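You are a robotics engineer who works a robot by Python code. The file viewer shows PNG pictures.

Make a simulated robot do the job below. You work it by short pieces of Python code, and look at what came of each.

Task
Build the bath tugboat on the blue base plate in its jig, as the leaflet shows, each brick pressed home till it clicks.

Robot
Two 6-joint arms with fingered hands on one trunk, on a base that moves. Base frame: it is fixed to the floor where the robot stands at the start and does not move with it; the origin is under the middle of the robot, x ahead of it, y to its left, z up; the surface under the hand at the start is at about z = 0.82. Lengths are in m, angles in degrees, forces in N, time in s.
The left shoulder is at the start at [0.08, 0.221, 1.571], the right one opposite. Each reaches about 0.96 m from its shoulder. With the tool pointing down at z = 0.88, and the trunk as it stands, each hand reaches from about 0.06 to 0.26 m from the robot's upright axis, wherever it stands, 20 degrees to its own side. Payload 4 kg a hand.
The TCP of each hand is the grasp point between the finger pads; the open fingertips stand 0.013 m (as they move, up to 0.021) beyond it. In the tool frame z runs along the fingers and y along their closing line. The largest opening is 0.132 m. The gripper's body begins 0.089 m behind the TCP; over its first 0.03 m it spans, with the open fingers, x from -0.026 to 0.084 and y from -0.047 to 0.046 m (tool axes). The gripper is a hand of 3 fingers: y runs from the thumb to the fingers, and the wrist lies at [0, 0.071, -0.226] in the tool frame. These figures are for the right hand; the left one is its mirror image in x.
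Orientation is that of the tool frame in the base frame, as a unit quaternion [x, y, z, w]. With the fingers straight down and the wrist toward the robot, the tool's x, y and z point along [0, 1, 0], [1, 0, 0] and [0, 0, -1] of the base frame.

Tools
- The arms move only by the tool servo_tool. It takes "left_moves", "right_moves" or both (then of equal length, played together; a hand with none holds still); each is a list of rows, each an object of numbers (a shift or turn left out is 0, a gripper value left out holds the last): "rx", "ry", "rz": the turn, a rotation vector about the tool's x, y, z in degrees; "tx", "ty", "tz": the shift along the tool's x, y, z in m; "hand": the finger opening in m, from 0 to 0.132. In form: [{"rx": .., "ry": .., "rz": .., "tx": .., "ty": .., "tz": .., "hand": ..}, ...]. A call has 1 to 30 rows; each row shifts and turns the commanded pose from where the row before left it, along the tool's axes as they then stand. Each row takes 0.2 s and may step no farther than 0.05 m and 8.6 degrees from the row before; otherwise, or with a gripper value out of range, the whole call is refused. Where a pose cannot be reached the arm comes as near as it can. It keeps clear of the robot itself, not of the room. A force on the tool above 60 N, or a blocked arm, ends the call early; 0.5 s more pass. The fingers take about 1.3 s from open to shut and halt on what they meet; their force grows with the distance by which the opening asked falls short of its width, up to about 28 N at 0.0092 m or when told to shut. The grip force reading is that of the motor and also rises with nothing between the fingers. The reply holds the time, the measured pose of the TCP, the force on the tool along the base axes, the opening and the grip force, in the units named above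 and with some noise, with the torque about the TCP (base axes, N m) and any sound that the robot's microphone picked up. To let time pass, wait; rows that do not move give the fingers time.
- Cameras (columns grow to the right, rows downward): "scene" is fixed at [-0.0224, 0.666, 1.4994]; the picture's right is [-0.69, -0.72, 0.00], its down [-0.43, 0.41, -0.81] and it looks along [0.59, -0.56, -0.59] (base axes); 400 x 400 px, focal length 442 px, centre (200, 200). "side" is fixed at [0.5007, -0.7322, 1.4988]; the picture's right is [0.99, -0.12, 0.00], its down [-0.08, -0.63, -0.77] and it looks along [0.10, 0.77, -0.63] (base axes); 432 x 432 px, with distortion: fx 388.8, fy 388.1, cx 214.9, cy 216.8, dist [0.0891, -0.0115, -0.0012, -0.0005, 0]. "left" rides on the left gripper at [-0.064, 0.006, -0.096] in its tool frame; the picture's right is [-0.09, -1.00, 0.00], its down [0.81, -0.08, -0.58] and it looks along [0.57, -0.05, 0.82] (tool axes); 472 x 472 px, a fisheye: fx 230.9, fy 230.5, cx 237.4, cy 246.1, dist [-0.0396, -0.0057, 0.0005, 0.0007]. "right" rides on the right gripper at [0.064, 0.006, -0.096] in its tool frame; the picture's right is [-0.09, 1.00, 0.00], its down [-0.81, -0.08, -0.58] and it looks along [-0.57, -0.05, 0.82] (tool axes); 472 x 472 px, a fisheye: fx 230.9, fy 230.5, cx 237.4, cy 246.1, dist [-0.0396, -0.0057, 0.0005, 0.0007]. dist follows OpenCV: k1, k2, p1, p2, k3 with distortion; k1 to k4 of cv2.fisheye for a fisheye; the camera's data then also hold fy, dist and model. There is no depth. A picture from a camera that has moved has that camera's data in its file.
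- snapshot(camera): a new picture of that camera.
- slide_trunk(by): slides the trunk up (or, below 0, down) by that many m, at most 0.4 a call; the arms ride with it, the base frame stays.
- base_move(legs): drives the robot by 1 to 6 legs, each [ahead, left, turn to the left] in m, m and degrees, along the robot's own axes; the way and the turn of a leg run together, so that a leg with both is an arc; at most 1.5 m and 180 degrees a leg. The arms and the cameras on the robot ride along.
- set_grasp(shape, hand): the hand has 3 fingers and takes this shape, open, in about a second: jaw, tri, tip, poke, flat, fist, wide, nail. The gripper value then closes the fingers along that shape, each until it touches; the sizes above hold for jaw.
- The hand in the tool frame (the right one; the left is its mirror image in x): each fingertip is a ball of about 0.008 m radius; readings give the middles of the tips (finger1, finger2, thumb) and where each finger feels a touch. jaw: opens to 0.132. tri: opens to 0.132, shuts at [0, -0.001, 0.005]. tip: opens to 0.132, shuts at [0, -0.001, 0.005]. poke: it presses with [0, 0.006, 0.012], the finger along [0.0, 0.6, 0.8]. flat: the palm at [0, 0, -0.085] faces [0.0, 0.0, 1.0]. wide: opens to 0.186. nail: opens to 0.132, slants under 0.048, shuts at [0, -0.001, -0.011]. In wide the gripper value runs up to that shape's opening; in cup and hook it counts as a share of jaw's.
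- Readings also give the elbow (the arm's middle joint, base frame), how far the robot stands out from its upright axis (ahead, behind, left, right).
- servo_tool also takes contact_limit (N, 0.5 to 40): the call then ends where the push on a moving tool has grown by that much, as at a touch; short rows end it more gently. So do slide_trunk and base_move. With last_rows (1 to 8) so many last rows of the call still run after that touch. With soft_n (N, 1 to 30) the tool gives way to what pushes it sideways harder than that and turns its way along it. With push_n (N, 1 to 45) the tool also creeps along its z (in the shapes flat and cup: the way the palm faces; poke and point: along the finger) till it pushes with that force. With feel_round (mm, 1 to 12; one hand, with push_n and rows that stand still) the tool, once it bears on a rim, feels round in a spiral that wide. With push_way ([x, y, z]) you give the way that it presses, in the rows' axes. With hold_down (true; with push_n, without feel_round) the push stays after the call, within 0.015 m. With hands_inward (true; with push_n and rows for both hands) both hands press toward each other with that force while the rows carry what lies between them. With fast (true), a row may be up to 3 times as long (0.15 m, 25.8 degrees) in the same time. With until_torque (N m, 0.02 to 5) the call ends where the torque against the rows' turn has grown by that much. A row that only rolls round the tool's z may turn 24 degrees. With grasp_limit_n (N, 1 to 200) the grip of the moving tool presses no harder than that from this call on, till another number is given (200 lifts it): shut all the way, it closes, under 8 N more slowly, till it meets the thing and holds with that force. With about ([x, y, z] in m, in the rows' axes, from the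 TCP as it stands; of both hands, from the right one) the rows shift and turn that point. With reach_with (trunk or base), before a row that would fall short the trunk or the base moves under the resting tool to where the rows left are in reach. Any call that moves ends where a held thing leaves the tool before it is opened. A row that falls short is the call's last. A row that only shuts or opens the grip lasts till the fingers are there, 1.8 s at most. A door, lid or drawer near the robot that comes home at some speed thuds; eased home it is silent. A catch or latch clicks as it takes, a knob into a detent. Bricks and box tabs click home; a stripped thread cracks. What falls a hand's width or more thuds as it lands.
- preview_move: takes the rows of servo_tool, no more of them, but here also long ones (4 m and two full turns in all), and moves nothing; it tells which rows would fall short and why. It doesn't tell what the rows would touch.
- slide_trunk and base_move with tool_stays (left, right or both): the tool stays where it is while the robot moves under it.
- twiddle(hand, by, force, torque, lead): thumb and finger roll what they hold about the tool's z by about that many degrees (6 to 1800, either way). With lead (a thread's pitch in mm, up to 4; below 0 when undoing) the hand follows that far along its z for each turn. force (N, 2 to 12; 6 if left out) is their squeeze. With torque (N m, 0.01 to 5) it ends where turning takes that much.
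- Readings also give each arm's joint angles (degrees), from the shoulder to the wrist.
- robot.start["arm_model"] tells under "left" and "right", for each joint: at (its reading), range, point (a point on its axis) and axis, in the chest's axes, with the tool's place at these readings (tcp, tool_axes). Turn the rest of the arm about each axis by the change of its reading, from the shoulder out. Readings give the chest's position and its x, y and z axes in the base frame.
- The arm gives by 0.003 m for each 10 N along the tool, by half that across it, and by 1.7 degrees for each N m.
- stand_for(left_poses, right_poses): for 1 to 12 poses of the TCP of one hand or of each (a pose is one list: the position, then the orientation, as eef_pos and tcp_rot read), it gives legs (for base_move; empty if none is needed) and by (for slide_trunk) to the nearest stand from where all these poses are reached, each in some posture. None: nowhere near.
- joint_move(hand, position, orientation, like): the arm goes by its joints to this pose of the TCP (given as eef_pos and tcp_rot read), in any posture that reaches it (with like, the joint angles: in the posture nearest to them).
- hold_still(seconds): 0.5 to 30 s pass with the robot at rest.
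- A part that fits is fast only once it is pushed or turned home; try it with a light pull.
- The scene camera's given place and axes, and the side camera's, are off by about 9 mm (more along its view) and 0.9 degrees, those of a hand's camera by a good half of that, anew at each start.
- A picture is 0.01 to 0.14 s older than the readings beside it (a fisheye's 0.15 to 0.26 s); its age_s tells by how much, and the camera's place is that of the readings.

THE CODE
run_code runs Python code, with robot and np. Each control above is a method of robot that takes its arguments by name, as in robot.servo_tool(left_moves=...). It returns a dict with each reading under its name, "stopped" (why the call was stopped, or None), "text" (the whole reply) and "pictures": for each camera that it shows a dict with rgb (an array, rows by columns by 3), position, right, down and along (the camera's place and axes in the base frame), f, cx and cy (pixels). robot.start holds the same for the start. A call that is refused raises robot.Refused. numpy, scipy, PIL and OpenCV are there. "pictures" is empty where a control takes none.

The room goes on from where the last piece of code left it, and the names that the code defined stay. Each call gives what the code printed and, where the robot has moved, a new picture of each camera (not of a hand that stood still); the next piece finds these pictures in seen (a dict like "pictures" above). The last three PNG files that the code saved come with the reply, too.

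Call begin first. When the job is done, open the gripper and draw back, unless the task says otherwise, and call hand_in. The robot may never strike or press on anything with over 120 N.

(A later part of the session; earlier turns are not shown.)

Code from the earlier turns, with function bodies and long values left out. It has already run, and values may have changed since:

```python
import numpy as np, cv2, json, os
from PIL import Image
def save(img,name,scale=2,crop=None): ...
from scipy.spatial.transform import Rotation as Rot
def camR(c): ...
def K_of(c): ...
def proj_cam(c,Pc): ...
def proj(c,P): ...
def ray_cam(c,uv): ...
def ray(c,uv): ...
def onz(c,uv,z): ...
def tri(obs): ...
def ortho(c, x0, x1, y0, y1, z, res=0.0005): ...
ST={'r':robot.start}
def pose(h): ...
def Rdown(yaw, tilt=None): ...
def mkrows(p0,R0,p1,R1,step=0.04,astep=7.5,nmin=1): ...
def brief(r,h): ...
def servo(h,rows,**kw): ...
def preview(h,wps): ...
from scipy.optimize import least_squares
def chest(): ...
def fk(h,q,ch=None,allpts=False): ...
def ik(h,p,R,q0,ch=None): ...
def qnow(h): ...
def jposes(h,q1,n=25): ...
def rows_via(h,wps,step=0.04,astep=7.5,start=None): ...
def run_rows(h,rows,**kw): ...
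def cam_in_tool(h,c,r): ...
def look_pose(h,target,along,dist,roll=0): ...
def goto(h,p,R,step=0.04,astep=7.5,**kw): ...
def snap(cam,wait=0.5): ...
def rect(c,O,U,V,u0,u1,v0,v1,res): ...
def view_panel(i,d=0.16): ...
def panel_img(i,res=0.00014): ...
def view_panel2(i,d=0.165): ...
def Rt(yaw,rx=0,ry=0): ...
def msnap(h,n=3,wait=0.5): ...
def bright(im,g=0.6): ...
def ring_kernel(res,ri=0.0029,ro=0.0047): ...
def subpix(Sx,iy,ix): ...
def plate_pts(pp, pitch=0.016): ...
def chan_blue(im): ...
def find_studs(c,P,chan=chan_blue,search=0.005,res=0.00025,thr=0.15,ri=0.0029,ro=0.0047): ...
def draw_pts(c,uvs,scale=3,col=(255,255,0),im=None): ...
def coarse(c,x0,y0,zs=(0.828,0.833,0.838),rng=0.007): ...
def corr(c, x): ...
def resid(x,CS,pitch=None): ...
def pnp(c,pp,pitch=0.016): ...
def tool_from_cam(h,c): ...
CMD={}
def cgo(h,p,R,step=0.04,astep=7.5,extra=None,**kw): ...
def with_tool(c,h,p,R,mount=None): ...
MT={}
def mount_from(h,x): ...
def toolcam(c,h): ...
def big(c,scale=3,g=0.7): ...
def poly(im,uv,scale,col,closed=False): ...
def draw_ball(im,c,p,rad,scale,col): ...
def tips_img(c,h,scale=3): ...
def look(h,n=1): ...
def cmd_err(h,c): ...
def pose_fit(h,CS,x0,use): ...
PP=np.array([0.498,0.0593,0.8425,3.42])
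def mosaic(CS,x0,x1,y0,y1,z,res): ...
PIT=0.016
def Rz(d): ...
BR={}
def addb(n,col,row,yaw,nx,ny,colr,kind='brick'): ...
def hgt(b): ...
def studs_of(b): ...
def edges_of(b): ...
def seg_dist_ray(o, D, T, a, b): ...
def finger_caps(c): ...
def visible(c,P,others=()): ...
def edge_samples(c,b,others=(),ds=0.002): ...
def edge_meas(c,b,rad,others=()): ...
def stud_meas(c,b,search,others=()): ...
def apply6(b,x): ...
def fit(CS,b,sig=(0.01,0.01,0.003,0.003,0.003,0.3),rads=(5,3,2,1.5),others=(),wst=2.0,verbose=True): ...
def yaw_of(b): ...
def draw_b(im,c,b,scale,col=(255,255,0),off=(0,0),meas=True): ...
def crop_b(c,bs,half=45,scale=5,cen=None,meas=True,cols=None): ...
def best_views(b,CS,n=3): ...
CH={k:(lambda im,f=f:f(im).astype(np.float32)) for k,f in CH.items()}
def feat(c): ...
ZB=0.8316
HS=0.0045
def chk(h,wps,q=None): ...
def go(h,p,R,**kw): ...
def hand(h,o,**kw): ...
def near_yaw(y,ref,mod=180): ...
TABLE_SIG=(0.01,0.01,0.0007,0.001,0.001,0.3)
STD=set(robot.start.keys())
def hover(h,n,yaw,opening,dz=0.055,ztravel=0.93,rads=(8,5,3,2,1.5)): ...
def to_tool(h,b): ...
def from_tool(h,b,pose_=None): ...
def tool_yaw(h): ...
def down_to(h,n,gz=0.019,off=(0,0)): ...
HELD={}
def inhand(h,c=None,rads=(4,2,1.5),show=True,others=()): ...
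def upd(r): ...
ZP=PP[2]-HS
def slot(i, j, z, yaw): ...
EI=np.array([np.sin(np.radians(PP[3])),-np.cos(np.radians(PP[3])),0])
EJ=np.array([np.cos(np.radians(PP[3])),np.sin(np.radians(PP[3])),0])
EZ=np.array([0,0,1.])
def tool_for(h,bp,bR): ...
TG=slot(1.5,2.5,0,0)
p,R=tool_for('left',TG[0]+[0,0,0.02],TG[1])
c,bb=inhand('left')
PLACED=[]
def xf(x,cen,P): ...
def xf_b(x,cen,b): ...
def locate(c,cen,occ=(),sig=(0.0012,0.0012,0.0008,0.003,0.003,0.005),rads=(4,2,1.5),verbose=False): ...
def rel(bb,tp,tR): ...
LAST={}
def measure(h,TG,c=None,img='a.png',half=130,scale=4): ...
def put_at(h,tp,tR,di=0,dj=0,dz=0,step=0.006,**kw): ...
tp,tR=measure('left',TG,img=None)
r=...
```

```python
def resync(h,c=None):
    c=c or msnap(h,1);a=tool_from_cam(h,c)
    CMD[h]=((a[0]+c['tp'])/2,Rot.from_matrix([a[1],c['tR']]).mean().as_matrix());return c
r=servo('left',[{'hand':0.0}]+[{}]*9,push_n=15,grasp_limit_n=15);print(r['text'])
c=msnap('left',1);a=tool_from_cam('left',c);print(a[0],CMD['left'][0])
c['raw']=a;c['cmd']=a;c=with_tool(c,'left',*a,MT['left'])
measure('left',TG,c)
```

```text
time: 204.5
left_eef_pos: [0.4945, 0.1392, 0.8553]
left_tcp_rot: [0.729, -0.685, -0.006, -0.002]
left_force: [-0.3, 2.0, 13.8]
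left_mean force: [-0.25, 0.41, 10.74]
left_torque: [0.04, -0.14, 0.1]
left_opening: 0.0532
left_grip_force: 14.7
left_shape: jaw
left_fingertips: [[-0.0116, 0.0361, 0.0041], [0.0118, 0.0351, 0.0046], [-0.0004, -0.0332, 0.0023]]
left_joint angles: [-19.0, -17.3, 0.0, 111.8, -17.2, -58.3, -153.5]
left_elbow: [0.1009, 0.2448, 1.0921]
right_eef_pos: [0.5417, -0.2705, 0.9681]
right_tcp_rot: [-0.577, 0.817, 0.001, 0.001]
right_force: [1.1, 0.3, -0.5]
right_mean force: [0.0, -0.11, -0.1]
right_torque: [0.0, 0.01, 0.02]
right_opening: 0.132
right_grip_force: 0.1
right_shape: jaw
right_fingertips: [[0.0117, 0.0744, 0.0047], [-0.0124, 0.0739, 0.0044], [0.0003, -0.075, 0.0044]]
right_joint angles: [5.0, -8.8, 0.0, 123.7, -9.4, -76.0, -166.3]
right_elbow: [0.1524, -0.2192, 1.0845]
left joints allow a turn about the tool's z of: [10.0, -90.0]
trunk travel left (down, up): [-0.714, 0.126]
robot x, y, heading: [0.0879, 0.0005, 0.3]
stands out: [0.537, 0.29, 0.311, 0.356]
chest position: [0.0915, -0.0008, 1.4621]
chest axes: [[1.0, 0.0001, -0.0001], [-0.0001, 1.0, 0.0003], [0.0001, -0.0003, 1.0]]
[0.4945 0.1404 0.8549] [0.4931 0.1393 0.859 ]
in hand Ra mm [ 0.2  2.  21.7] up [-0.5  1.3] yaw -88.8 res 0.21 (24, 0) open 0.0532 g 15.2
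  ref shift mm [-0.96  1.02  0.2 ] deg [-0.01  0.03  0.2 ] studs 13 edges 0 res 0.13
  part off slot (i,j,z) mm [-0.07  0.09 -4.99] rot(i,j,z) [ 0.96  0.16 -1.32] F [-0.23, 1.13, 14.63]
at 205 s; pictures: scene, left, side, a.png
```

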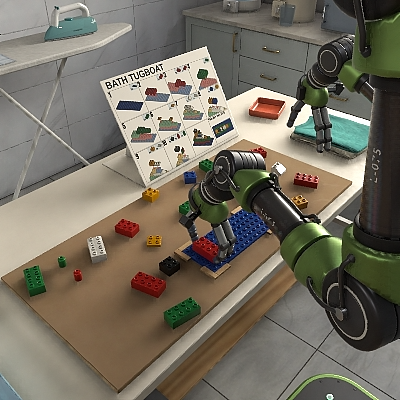

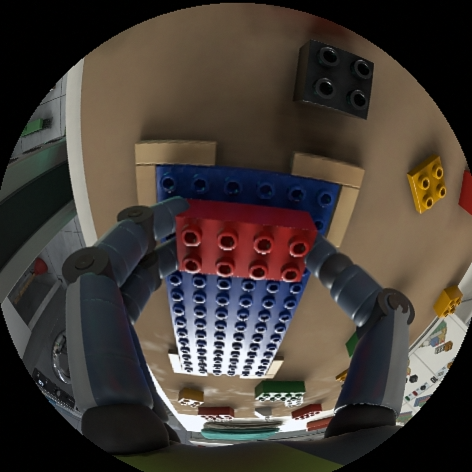

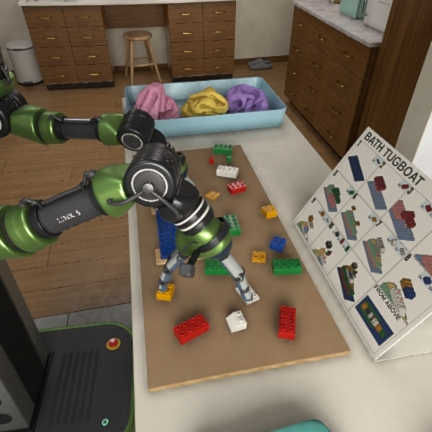

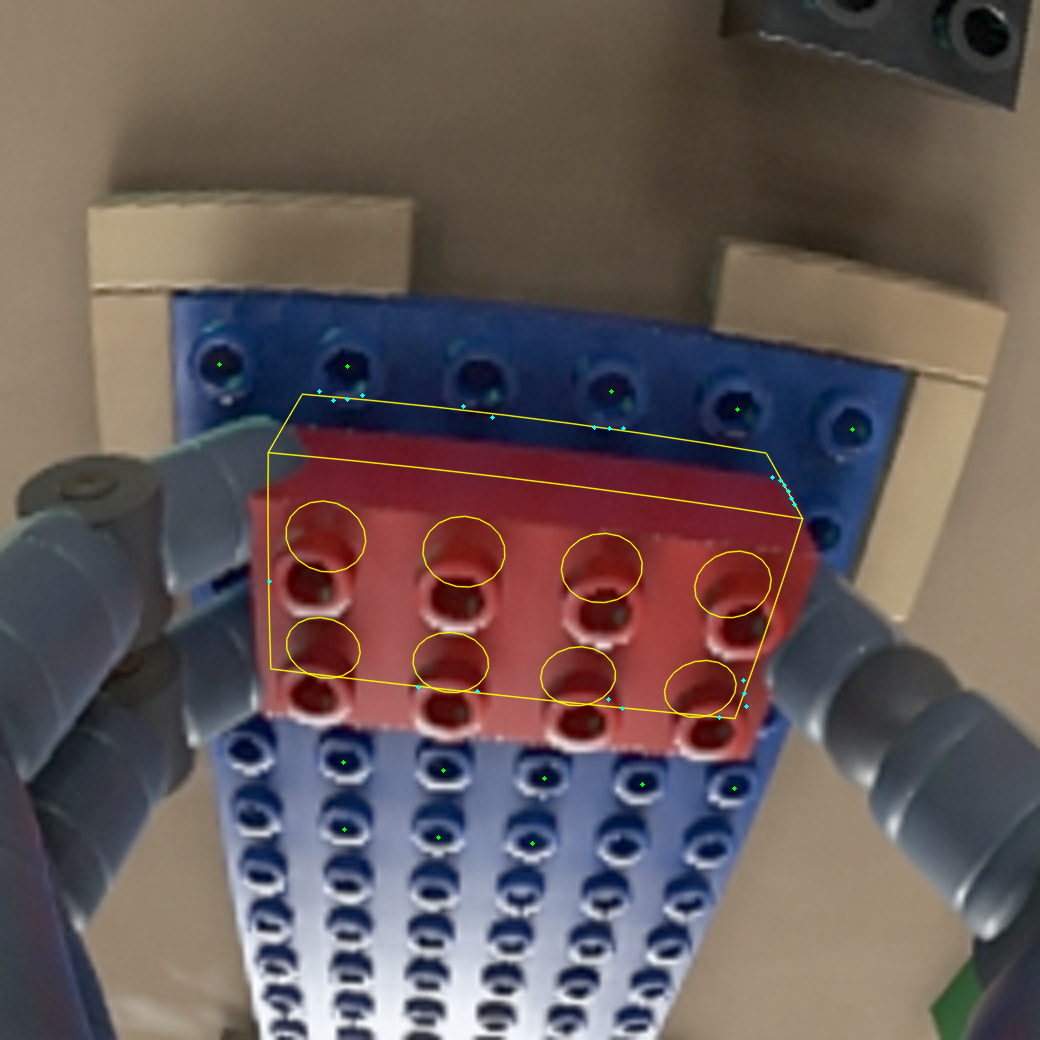

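```python
r=servo('left',[{'tz':-0.002},{'tz':-0.002}]);brief(r,'left')
r=servo('left',[{'hand':0.08}]);brief(r,'left')
r=servo('left',[{'tz':-0.01},{'tz':-0.01}]);brief(r,'left')
resync('left')
def seat(h,n,TG,c=None,img='a.png',dz0=0.001,rads=(6,4,2,1.5),half=130,scale=4):
    c=c or look(h)
    b=dict(BR[n]);b['p']=TG[0]+[0,0,dz0];b['R']=TG[1];b.pop('M',None)
    x,info=locate(c,TG[0],[b],sig=(0.002,0.002,0.002,0.004,0.004,0.006),rads=(6,4,2,1.5))
    tp=xf(x,TG[0],TG[0]);tR=Rot.from_rotvec(x[3:]).as_matrix()@TG[1]
    bb=fit([c],xf_b(x,TG[0],b),(0.002,0.002,0.003,0.05,0.05,0.04),rads=rads,verbose=False,others=[xf_b(x,TG[0],o) for o in PLACED if o['n']!=n])
    d,a=rel(bb,tp,tR);print(n,'off slot (i,j,z) mm',np.round(d,2),'rot',np.round(a,2),'res %.2f'%bb['res'],bb['nm'],'| ref',np.round(x[:3]*1000,1),info['ns'],info['ne'],'%.2f'%info['res'])
    LAST.update(c=c,bb=bb,x=x,tp=tp,tR=tR,d=d,a=a)
    if img:
        cen=proj(c,bb['p'])[0];u0,v0=np.clip(np.round(cen).astype(int)-half,0,472-2*half)
        im=crop_b(c,[bb],half,scale,cen=cen);draw_pts(None,info['SU']-[u0,v0],scale,(0,255,0),im)
        Image.fromarray(im).save(img)
    return tp,tR
tp,tR=seat('left','Ra',TG,dz0=0.002)
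```

```text
t=205.7 left p=[0.4944 0.1395 0.8572] yaw=-176.6 z=[-0.0116  0.0081 -0.9999] F=[-0.4, 0.4, 7.6] T=[0.02, -0.07, 0.04] open=0.0535 g=15.0 stop=None
t=207.0 left p=[0.4945 0.1397 0.8543] yaw=-176.7 z=[-0.0143  0.0052 -0.9999] F=[-0.1, -0.5, 0.5] T=[0.01, 0.05, -0.02] open=0.0805 g=0.1 stop=None
t=207.9 left p=[0.4951 0.1395 0.8725] yaw=-176.8 z=[-0.0128  0.0039 -0.9999] F=[0.0, -0.1, -0.6] T=[0.01, -0.01, -0.01] open=0.0805 g=0.0 stop=None
Ra off slot (i,j,z) mm [0.33 0.14 3.04] rot [ 2.06 -0.51  0.05] res 0.15 (127, 8) | ref [-0.8  0.5  0.2] 23 0 0.19
at 209 s; pictures: scene, left, side, a.png
```

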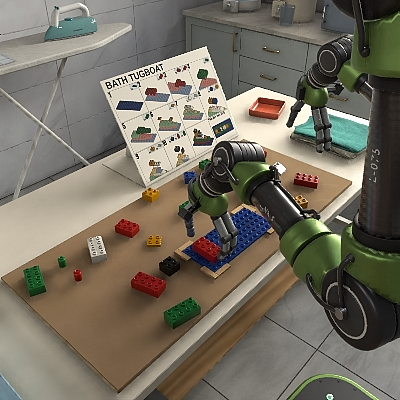

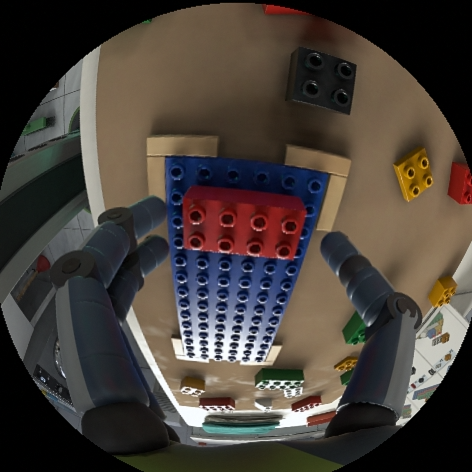

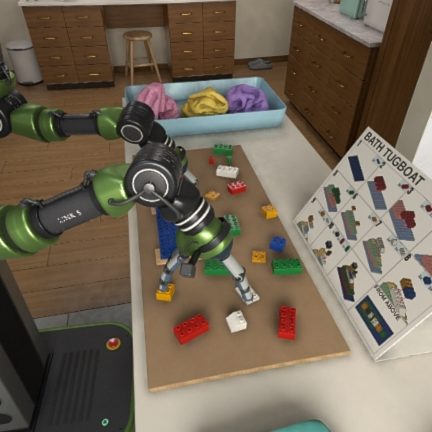

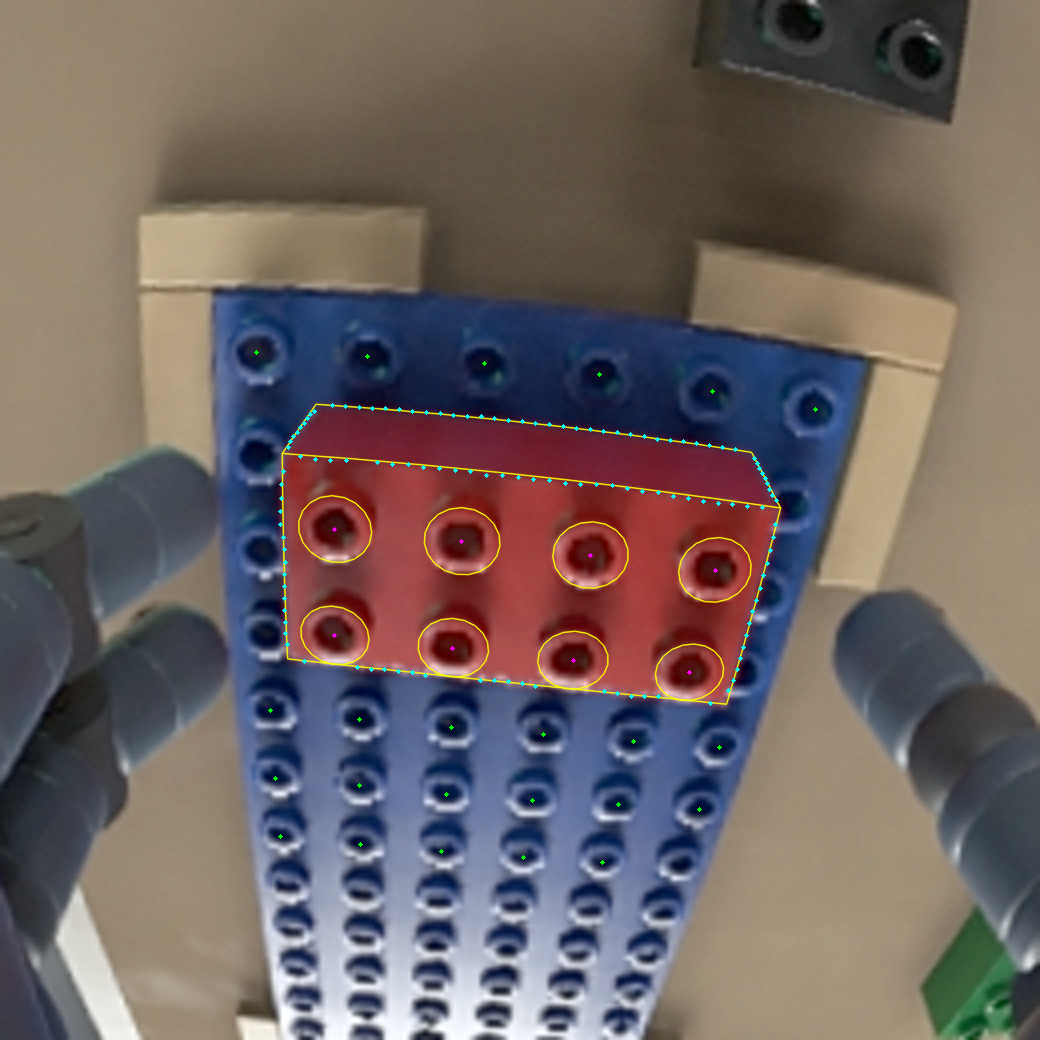

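```python
p,R=CMD['left'];go('left',[p[0],p[1],0.895],Rt(183.4))
hand('left',0.018)
go('left',[tp[0],tp[1],0.880],Rt(183.4),step=0.008)
for F in (10,20,30):
    r=servo('left',[{}]*8,push_n=F);brief(r,'left');print(r['left_fingertips'],r.get('left_touch'),r.get('left_mean force'))
    if 'click' in r['text']: break
print(r['text'][-600:])
```

```text
t=214.3 left p=[0.4925 0.1384 0.8752] yaw=-176.8 z=[-0.0001  0.0028 -1.    ] F=[-1.9, 0.8, 13.2] T=[-0.02, 0.11, -0.02] open=0.0184 g=0.0 stop=None
[[-0.0122, 0.016, 0.0048], [0.0118, 0.0159, 0.0053], [-0.0002, -0.0163, 0.003]] None [-0.8, 0.08, 7.1]
   [heard] click
t=216.6 left p=[0.4937 0.1386 0.87  ] yaw=-176.6 z=[ 0.0056  0.003  -1.    ] F=[0.0, 2.8, 18.1] T=[0.03, 0.05, 0.03] open=0.0173 g=0.1 stop=None
[[-0.0123, 0.0145, 0.0041], [0.0119, 0.0155, 0.0031], [-0.0002, -0.0163, 0.003]] [[-0.0098, 0.0188, 0.0094], [0.0101, 0.0171, 0.0105], [-0.0009, -0.0183, 0.0114]] [-1.25, 1.24, 16.01]
.05, 0.01, 0.01]
right_opening: 0.132
right_grip_force: 0.0
right_shape: jaw
right_fingertips: [[0.0117, 0.0744, 0.0047], [-0.0124, 0.0739, 0.0044], [0.0003, -0.075, 0.0044]]
right_joint angles: [5.0, -8.8, 0.0, 123.7, -9.4, -76.0, -166.3]
right_elbow: [0.1524, -0.2192, 1.0845]
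left joints allow a turn about the tool's z of: [10.0, -90.0]
trunk travel left (down, up): [-0.714, 0.126]
robot x, y, heading: [0.088, 0.0005, 0.3]
stands out: [0.537, 0.29, 0.312, 0.356]
chest position: [0.0916, 0.0003, 1.4614]
chest axes: [[1.0, 0.0, -0.0001], [0.0, 1.0, 0.0002], [0.0001, -0.0002, 1.0]]
heard: click
at 217 s; pictures: scene, left, side
```

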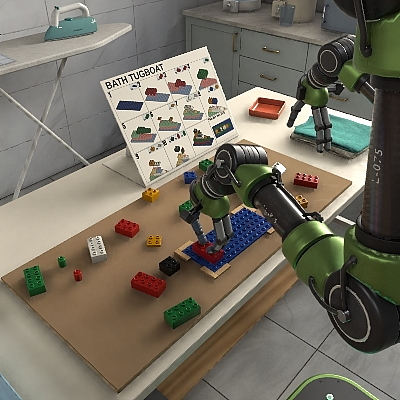

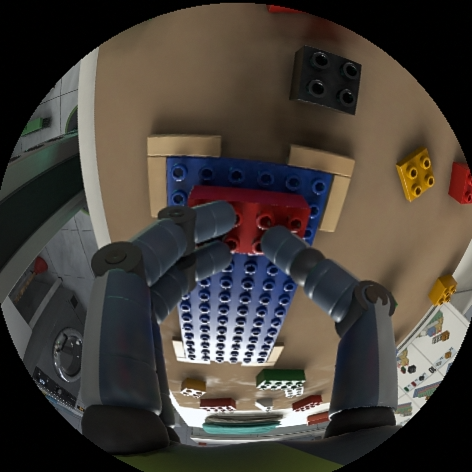

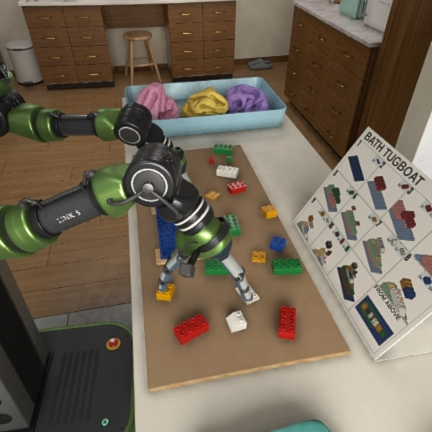

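```python
r=servo('left',[{'tz':-0.006},{'tz':-0.01},{'tz':-0.012}]);brief(r,'left')
hand('left',0.08);resync('left')
tp,tR=seat('left','Ra',TG,dz0=0.0)
```

```text
t=217.8 left p=[0.4905 0.14   0.8914] yaw=-176.7 z=[ 0.0056  0.003  -1.    ] F=[0.5, 0.0, -0.5] T=[-0.01, 0.0, 0.04] open=0.0173 g=0.0 stop=None
Ra off slot (i,j,z) mm [0.12 0.15 0.17] rot [-0.11  0.22  0.09] res 0.13 (131, 8) | ref [-1.3  0.8  0.7] 30 0 0.15
at 220 s; pictures: scene, left, side, a.png
```

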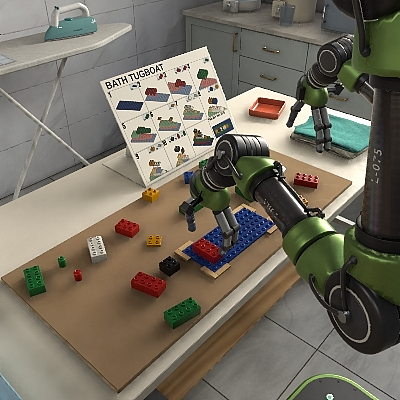

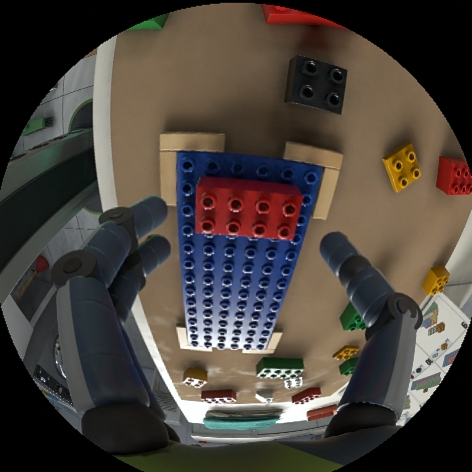

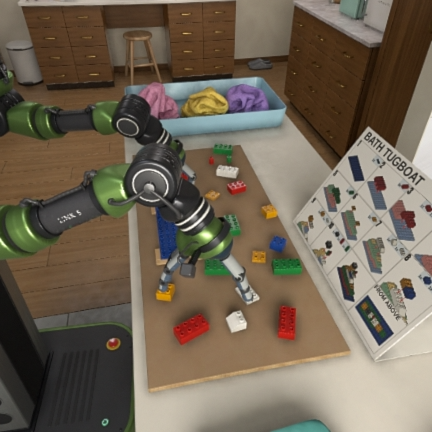

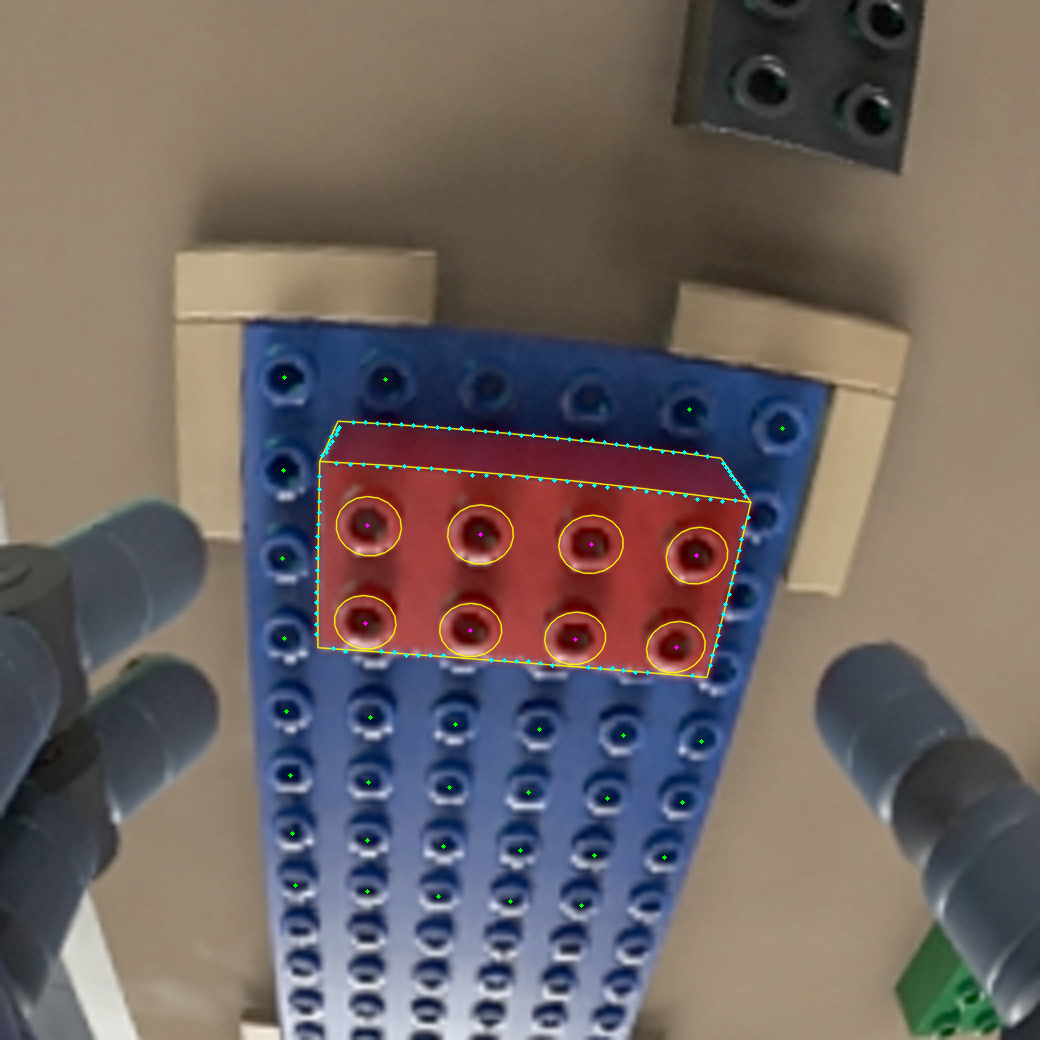

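```python
def placed(n,TG):
    b=dict(BR[n]);b['p']=TG[0].copy();b['R']=TG[1].copy();b.pop('M',None);PLACED.append(b)
placed('Ra',TG)
def good(bb,ne=40): return bb['res']<0.3 and bb['nm'][0]>ne
def grab(h,n,width,gz=0.019,force=9,off=(0,0),lift=0.03):
    c=down_to(h,n,gz,off);assert good(BR[n],20)
    HELD[h]=to_tool(h,BR[n]);assert np.abs(HELD[h]['p'][:2]+np.array(off)).max()<0.002
    hand(h,width+0.003)
    r=servo(h,[{'hand':0.0}],grasp_limit_n=force);brief(r,h)
    p,R=CMD[h];r=go(h,p+[0,0,lift],R,step=0.008)
    c,bb=inhand(h,rads=(6,4,2,1.5));print(ST['r'][h+'_fingertips'],ST['r'].get(h+'_touch'))
    Image.fromarray(crop_b(c,[bb],110,4)).save('a.png')
print(chk('left',[([0.49,0.14,0.93],Rt(183)),([0.507,0.291,0.93],Rt(199.5)),([0.507,0.291,0.85],Rt(199.5))]))
print(ik('left',np.array([0.507,0.291,0.85]),Rt(199.5),qnow('left')))
```

```text
True
(array([   9.5614,  -16.0275,    0.    ,  109.6337,   -7.8477,  -54.4464, -167.7824]), np.float64(4.453277076058121e-13))
at 220 s; pictures: none, as the robot has not moved
```

```python
c=hover('left','Rb',199.5,0.082)
assert good(BR['Rb'])
grab('left','Rb',0.064)
```

```text
cmd err (array([0.1, 0.5, 0.2]), array([-0.03,  0.19,  0.2 ]))
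Rb [0.5096 0.2917 0.8309] yaw 19.0 up [-0.  0.] res 0.13 (127, 8)
t=225.4 left p=[0.5107 0.2919 0.8505] yaw=-160.8 z=[-0.0051 -0.0037 -1.    ] F=[0.2, 0.5, -0.7] T=[-0.02, -0.02, 0.0] open=0.0817 g=0.1 stop=None
Rb [0.5088 0.2924 0.8312] yaw 19.0 up [-0.  0.] res 0.15 (117, 8)
in tool mm [-0.8706  0.5015 18.7262]
t=228.2 left p=[0.5084 0.293  0.8526] yaw=-160.8 z=[-0.0051 -0.0037 -1.    ] F=[-0.6, -0.7, 3.3] T=[0.01, 0.05, -0.04] open=0.056 g=0.1 stop=None
in hand Rb mm [ 3.1 -4.5 19.9] up [-9.6 -0.8] yaw -90.8 res 0.38 (26, 0) open 0.0354 g 0.0
[[-0.0121, 0.0123, 0.0047], [0.012, 0.0105, 0.0061], [0.0, -0.0408, 0.0055]] None
at 230 s; pictures: scene, left, side, a.png
```

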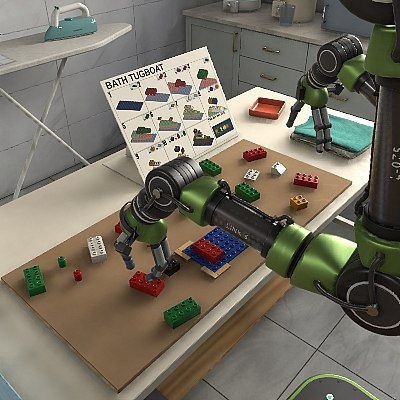

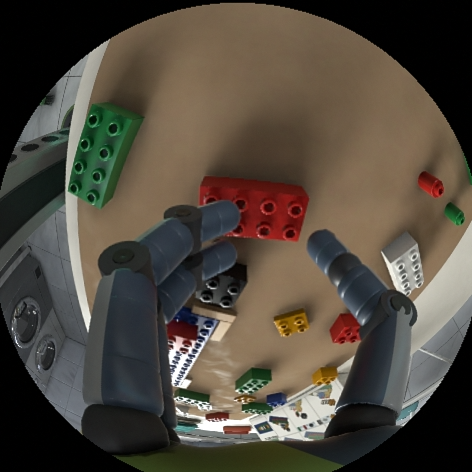

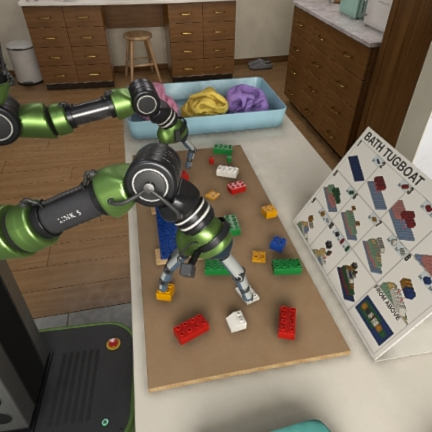

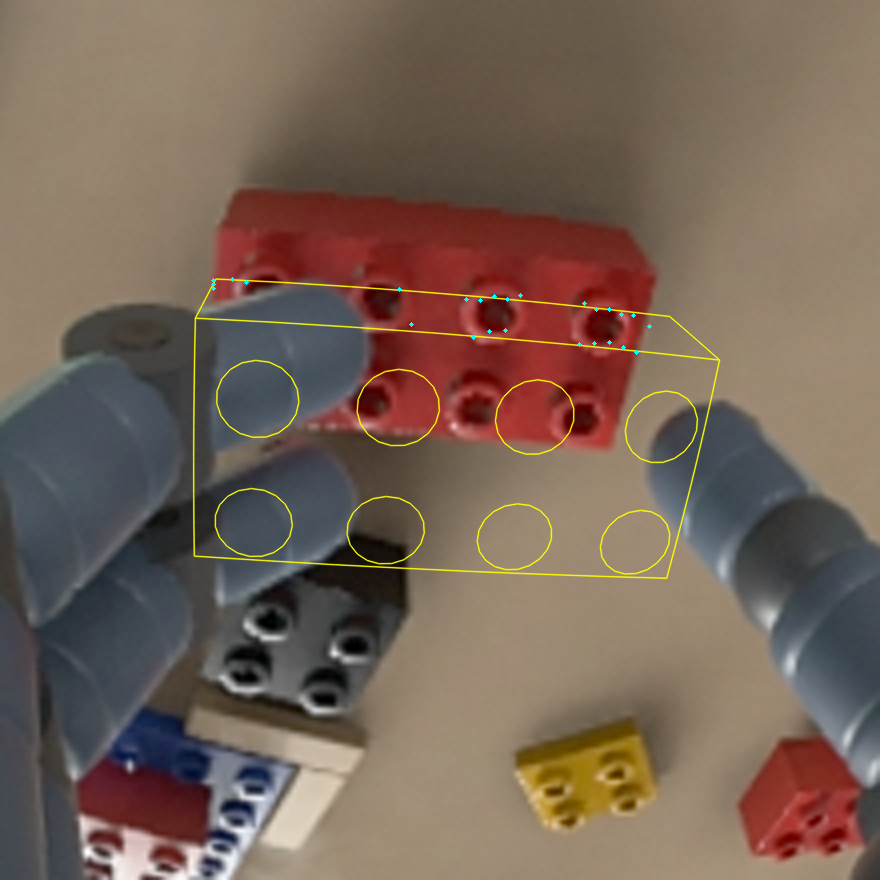

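```python
def close_on(h,width,force=9):
    hand(h,width+0.003)
    r=servo(h,[{'hand':0.0}],grasp_limit_n=force)
    for k in range(8):
        if r[h+'_grip_force']>0.75*force and k>0: break
        r=servo(h,[{},{},{}])
    brief(r,h);print(r[h+'_fingertips'],r.get(h+'_touch'))
    return r
def grab(h,n,width,gz=0.0165,force=9,off=(0,0),lift=0.03):
    c=down_to(h,n,gz,off);assert good(BR[n],20)
    HELD[h]=to_tool(h,BR[n]);assert np.abs(HELD[h]['p'][:2]+np.array(off)).max()<0.002
    r=close_on(h,width,force);assert r[h+'_grip_force']>0.6*force and r[h+'_opening']>width-0.016
    p,R=CMD[h];r=go(h,p+[0,0,lift],R,step=0.008)
    c,bb=inhand(h,rads=(6,4,2,1.5));print(ST['r'][h+'_fingertips'],ST['r'].get(h+'_touch'))
    Image.fromarray(crop_b(c,[bb],110,4)).save('a.png')
hand('left',0.082)
c=look('left');BR['Rb']=fit([c],BR['Rb'],TABLE_SIG,rads=(8,5,3,2,1.5));assert good(BR['Rb'])
grab('left','Rb',0.064)
```

```text
Rb [0.5124 0.2937 0.8312] yaw 19.2 up [-0.  0.] res 0.12 (125, 8)
t=236.1 left p=[0.5121 0.2928 0.8481] yaw=-160.8 z=[-0.0051 -0.0037 -1.    ] F=[-0.9, 0.1, 0.3] T=[0.0, -0.01, 0.0] open=0.0819 g=0.0 stop=None
Rb [0.512  0.294  0.8317] yaw 19.4 up [-0.  0.] res 0.15 (117, 8)
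in tool mm [-0.4441  0.315  16.0361]
t=242.8 left p=[0.5111 0.2921 0.8487] yaw=-160.9 z=[-0.0091 -0.0058 -0.9999] F=[-6.9, -0.8, 10.2] T=[-0.08, 0.32, 0.01] open=0.0523 g=9.2 stop=None
[[-0.0122, 0.0154, 0.005], [0.0123, 0.015, 0.0056], [0.0004, -0.0551, 0.0045]] [[-0.0125, 0.0128, 0.005], [0.0112, 0.013, 0.0047], [0.0001, -0.0506, 0.0046]]
in hand Rb mm [ 0.3 -3.2 18.5] up [0.1 0.7] yaw -91.0 res 0.12 (47, 6) open 0.0512 g 9.0
[[-0.0119, 0.0154, 0.005], [0.0119, 0.015, 0.0056], [-0.0001, -0.0546, 0.0038]] [[-0.0121, 0.0113, 0.0056], [0.0111, 0.012, 0.0063], [0.0006, -0.0508, 0.0033]]
at 245 s; pictures: scene, left, side, a.png
```

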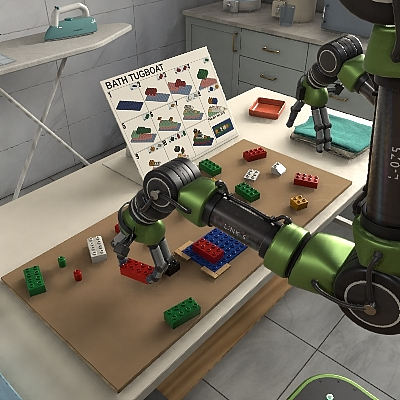

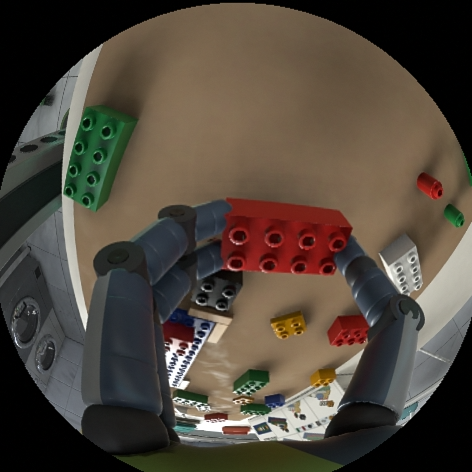

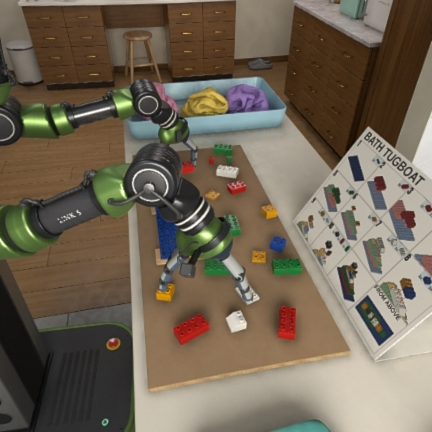

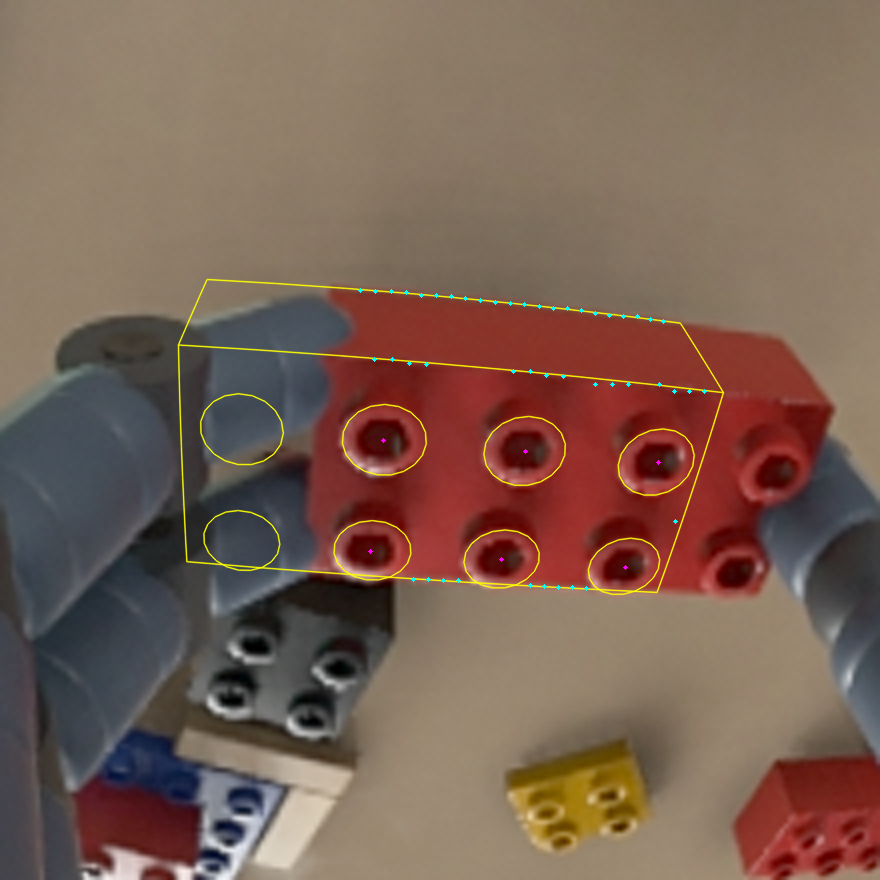

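```python
HELD['left']['p']=HELD['left']['p']+np.array([0,-0.016,0])
c,bb=inhand('left')
p,R=CMD['left'];dz=bb['p'][2]-ZB;print(dz)
r=go('left',p-[0,0,dz+0.0003],R,step=0.006);brief(r,'left')
r=servo('left',[{'hand':0.125}],grasp_limit_n=200);brief(r,'left');print(r['left_fingertips'])
c=look('left');b0=from_tool('left',HELD['left']);b0['p'][2]=ZB;b0['R']=Rz(yaw_of(b0));BR['Rb']=fit([c],b0,TABLE_SIG,rads=(8,5,3,2,1.5));print(b0['p'])
Image.fromarray(crop_b(c,[BR['Rb']],140,3)).save('a.png')
```

```text
in hand Rb mm [ -0.1 -19.1  18.2] up [0.2 0.7] yaw -90.9 res 0.16 (82, 8) open 0.0512 g 8.9
0.02793624327460642
t=246.5 left p=[0.5112 0.2918 0.8499] yaw=-160.9 z=[-0.0056 -0.0009 -1.    ] F=[0.3, 0.1, 0.0] T=[0.02, 0.02, -0.02] open=0.0512 g=9.2 stop=None
t=247.9 left p=[0.5111 0.2917 0.8497] yaw=-160.9 z=[-0.0056 -0.0009 -1.    ] F=[-0.4, -0.3, 0.6] T=[0.01, 0.01, 0.0] open=0.1288 g=0.1 stop=None
[[-0.012, 0.0705, 0.0059], [0.012, 0.0699, 0.0054], [0.0, -0.0743, 0.0029]]
Rb [0.5299 0.3001 0.8313] yaw 19.7 up [-0.  0.] res 0.22 (112, 8)
[0.5305 0.3    0.8316]
at 248 s; pictures: scene, left, side, a.png
```

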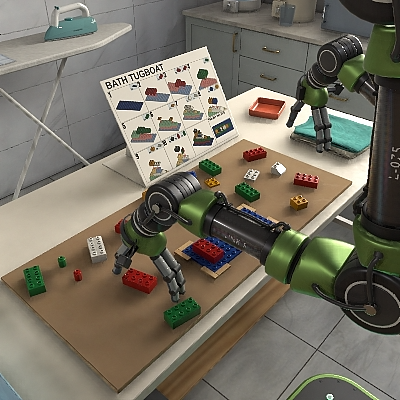

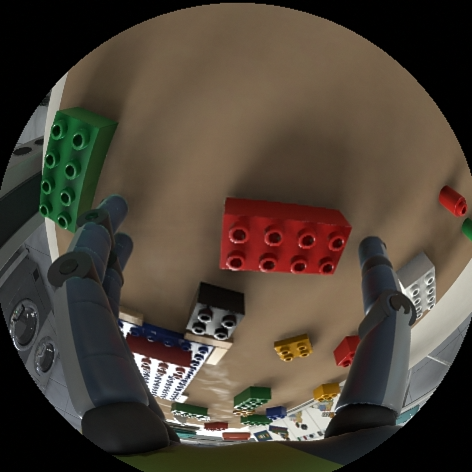

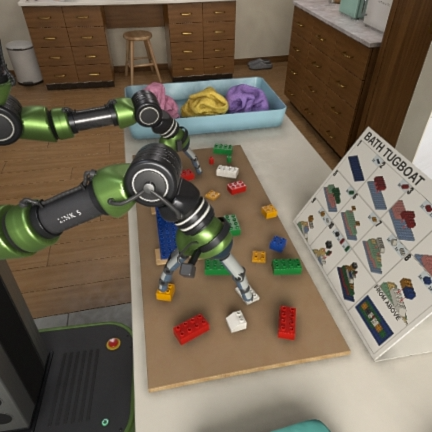

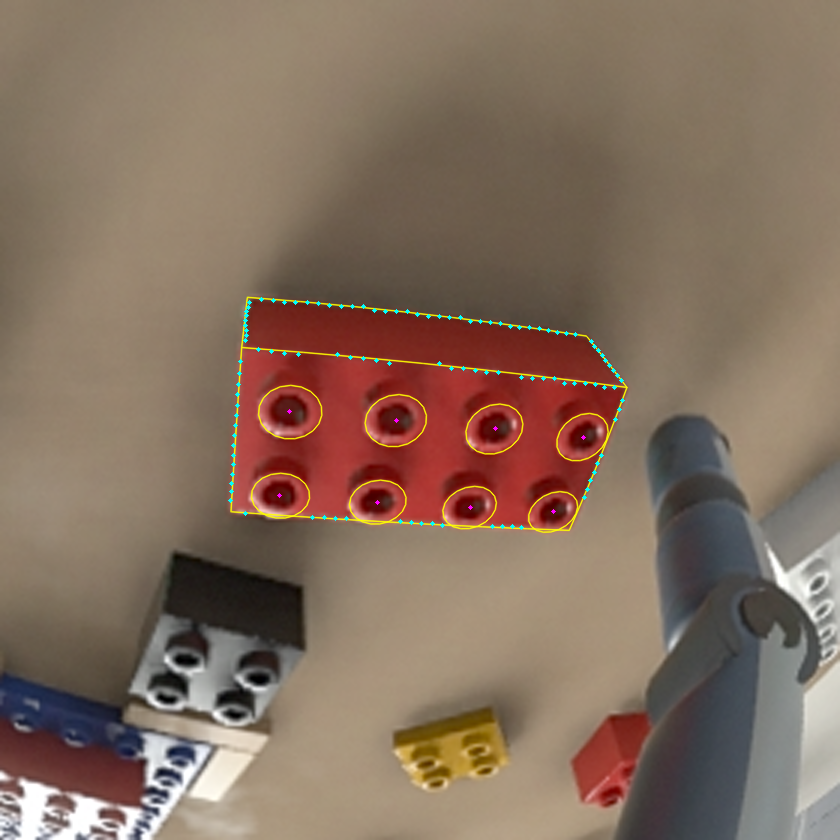

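```python
p,R=CMD['left'];b=BR['Rb']
go('left',[b['p'][0],b['p'][1],p[2]],R,step=0.008)
hand('left',0.080)
c=down_to('left','Rb',0.0165);HELD['left']=to_tool('left',BR['Rb'])
for o in (0.068,0.056,0.052):
    r=servo('left',[{'hand':o},{},{},{}]);brief(r,'left');print(r['left_fingertips'],r.get('left_touch'))
c,bb=inhand('left')
Image.fromarray(crop_b(c,[bb],110,4)).save('a.png')
```

```text
t=252.2 left p=[0.5303 0.2993 0.848 ] yaw=-160.3 z=[-0.0067 -0.0026 -1.    ] F=[-0.9, -0.7, -1.1] T=[-0.02, -0.03, 0.0] open=0.0801 g=0.1 stop=None
Rb [0.5285 0.2993 0.8313] yaw 19.9 up [-0.  0.] res 0.16 (116, 8)
in tool mm [ 0.2216  1.5995 16.5006]
t=254.1 left p=[0.5304 0.2993 0.8478] yaw=-160.2 z=[-0.0044  0.0007 -1.    ] F=[0.8, 0.3, -0.4] T=[0.05, 0.0, 0.01] open=0.067 g=0.0 stop=None
[[-0.0128, 0.042, 0.0054], [0.0117, 0.0411, 0.005], [0.0001, -0.0434, 0.0039]] None
t=256.2 left p=[0.5293 0.2998 0.8495] yaw=-160.2 z=[-0.0061  0.0018 -1.    ] F=[-2.9, -1.2, 7.6] T=[-0.02, 0.0, -0.01] open=0.0562 g=3.8 stop=None
[[-0.0117, 0.0373, 0.0052], [0.012, 0.037, 0.0051], [0.0004, -0.036, 0.0043]] [[-0.0121, 0.032, 0.0046], [0.012, 0.0321, 0.005], [0.0005, -0.0313, 0.0038]]
t=257.3 left p=[0.5301 0.2994 0.8492] yaw=-160.4 z=[-0.0112 -0.0019 -0.9999] F=[-2.6, -0.6, 4.1] T=[-0.03, 0.05, 0.0] open=0.0548 g=8.3 stop=None
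[[-0.0125, 0.0354, 0.0055], [0.0126, 0.0354, 0.0053], [-0.0002, -0.0347, 0.0039]] None
in hand Rb mm [ 0.4  1.9 18.2] up [-0.6  0.1] yaw -89.5 res 0.18 (81, 8) open 0.0546 g 8.0
at 258 s; pictures: scene, left, side, a.png
```

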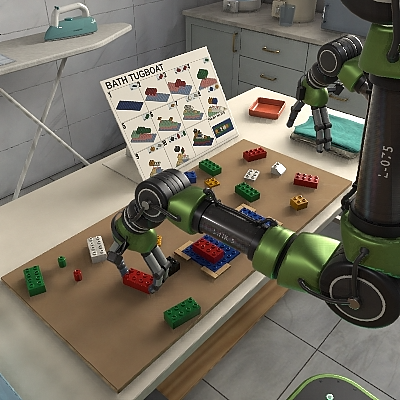

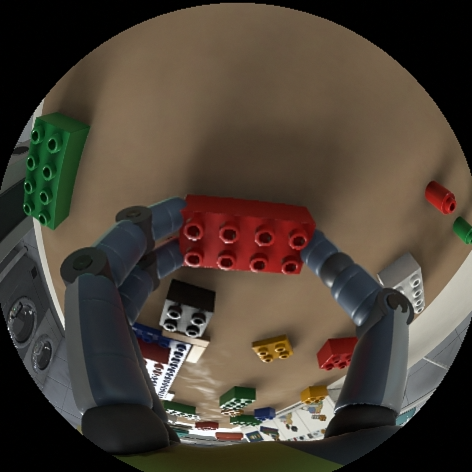

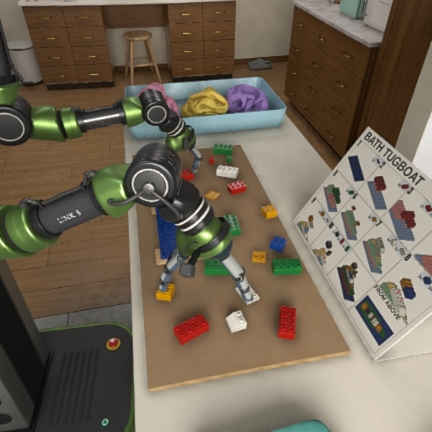

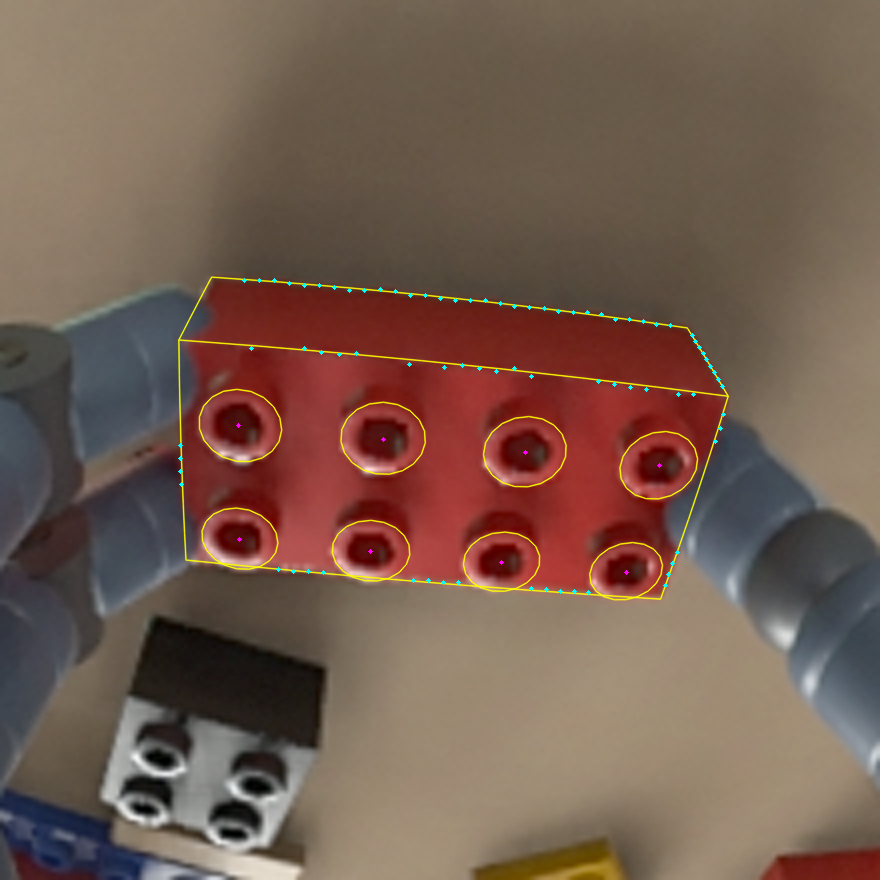

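```python
def close_on(h,width,sq=0.012):
    hand(h,width+0.004)
    r=servo(h,[{'hand':width-0.008},{},{}])
    r=servo(h,[{'hand':width-sq},{},{},{}])
    brief(r,h);print(r[h+'_fingertips'],r.get(h+'_touch'))
    return r
def grab(h,n,width,gz=0.0165,sq=0.012,off=(0,0),lift=0.03):
    c=down_to(h,n,gz,off);assert good(BR[n],20)
    HELD[h]=to_tool(h,BR[n]);assert np.abs(HELD[h]['p'][:2]+np.array(off)).max()<0.0025
    r=close_on(h,width,sq);assert r[h+'_grip_force']>3
    p,R=CMD[h];r=go(h,p+[0,0,lift],R,step=0.008)
    c,bb=inhand(h,rads=(6,4,2,1.5));print(ST['r'][h+'_fingertips'],ST['r'].get(h+'_touch'))
    Image.fromarray(crop_b(c,[bb],110,4)).save('a.png')
def carry(h,TG,via=(),zt=0.92,dz=0.03,di=0,dj=0):
    p,R=CMD[h];go(h,[p[0],p[1],max(zt,p[2])],R,step=0.015)
    for w in via: go(h,w[0],w[1])
    p,R=tool_for(h,TG[0]+di*EI+dj*EJ,TG[1]);go(h,[p[0],p[1],max(zt,p[2]+dz)],R)
    go(h,p+[0,0,dz],R,step=0.015)
    return measure(h,TG)
TG=slot(3.5,2.5,0,0)
p,R=CMD['left'];go('left',p+[0,0,0.02],R,step=0.008);inhand('left')
tp,tR=carry('left',TG,di=0.001)
assert good(LAST['bb'])
r=put_at('left',tp,tR,di=0.0012,dz=0.014);brief(r,'left');tp,tR=measure('left',TG)
```

```text
in hand Rb mm [ 0.4  1.2 19.2] up [-0.   0.4] yaw -89.4 res 0.14 (83, 8) open 0.0535 g 4.5
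  limit left [0.53 0.3  0.92] [  11.  -11.    0.  118.   -6.  -67. -170.] 0.0
Traceback (most recent call last):
  File "code51", line 23, in <module>
    tp,tR=carry('left',TG,di=0.001)
          ~~~~~^^^^^^^^^^^^^^^^^^^^
  File "code51", line 16, in carry
    p,R=CMD[h];go(h,[p[0],p[1],max(zt,p[2])],R,step=0.015)
               ~~^^^^^^^^^^^^^^^^^^^^^^^^^^^^^^^^^^^^^^^^^
  File "code33", line 20, in go
    assert chk(h,[(p,R)]),'reach'
           ~~~^^^^^^^^^^^
AssertionError: reach
at 260 s; pictures: scene, left, side
```

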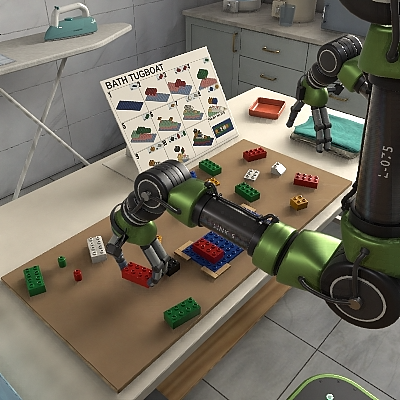

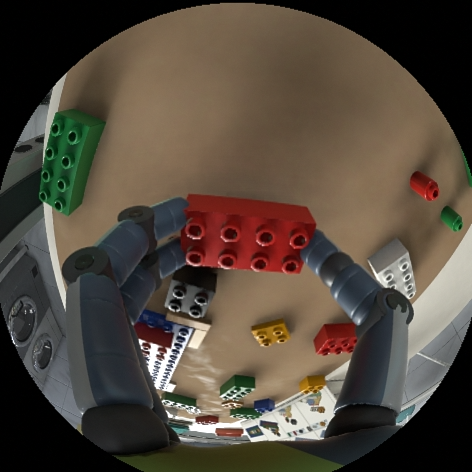

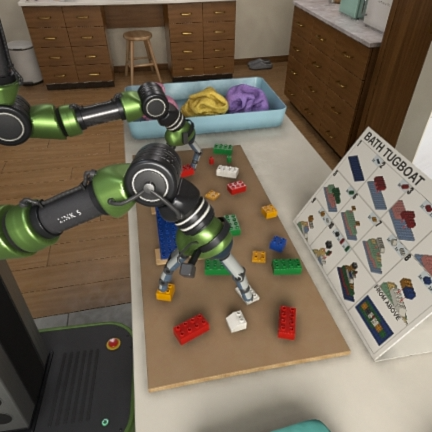

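```python
r=servo('left',[{'hand':0.0485},{},{}]);brief(r,'left')
p,R=CMD['left'];go('left',[p[0],p[1]-0.01,0.92],Rt(204),step=0.012);inhand('left')
tp,tR=carry('left',TG,di=0.001)
assert good(LAST['bb'])
r=put_at('left',tp,tR,di=0.0012,dz=0.014);brief(r,'left');tp,tR=measure('left',TG)
```

```text
t=260.3 left p=[0.531  0.2992 0.8677] yaw=-160.3 z=[-0.0056 -0.001  -1.    ] F=[0.5, 1.0, -0.3] T=[-0.01, 0.01, 0.04] open=0.0528 g=13.6 stop=None
in hand Rb mm [ 0.5  1.1 18.8] up [-0.7  0.8] yaw -89.4 res 0.14 (80, 8) open 0.0529 g 13.6
in hand Rb mm [ 0.4  1.1 18.6] up [-0.6  0.7] yaw -89.4 res 0.13 (89, 8) open 0.0529 g 12.5
  ref shift mm [-0.91  1.5   0.26] deg [ 0.21  0.03 -0.08] studs 26 edges 110 res 0.13
  part off slot (i,j,z) mm [ 2.45  0.81 29.91] rot(i,j,z) [-0.17 -0.11  0.08] F [-0.02, -0.08, -0.13]
t=267.1 left p=[0.4967 0.1063 0.8714] yaw=-175.9 z=[-0.0201  0.0078 -0.9998] F=[0.2, -0.5, -1.2] T=[0.01, -0.01, 0.04] open=0.0529 g=12.9 stop=None
in hand Rb mm [ 0.3  1.1 18.5] up [-0.4  0.8] yaw -89.5 res 0.15 (52, 8) open 0.0529 g 13.1
  ref shift mm [-1.    0.97 -0.17] deg [ 0.27 -0.04 -0.16] studs 24 edges 127 res 0.15
  part off slot (i,j,z) mm [ 0.5   0.17 14.56] rot(i,j,z) [0.05 0.17 0.17] F [0.24, 0.2, 0.33]
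at 268 s; pictures: scene, left, side, a.png
```

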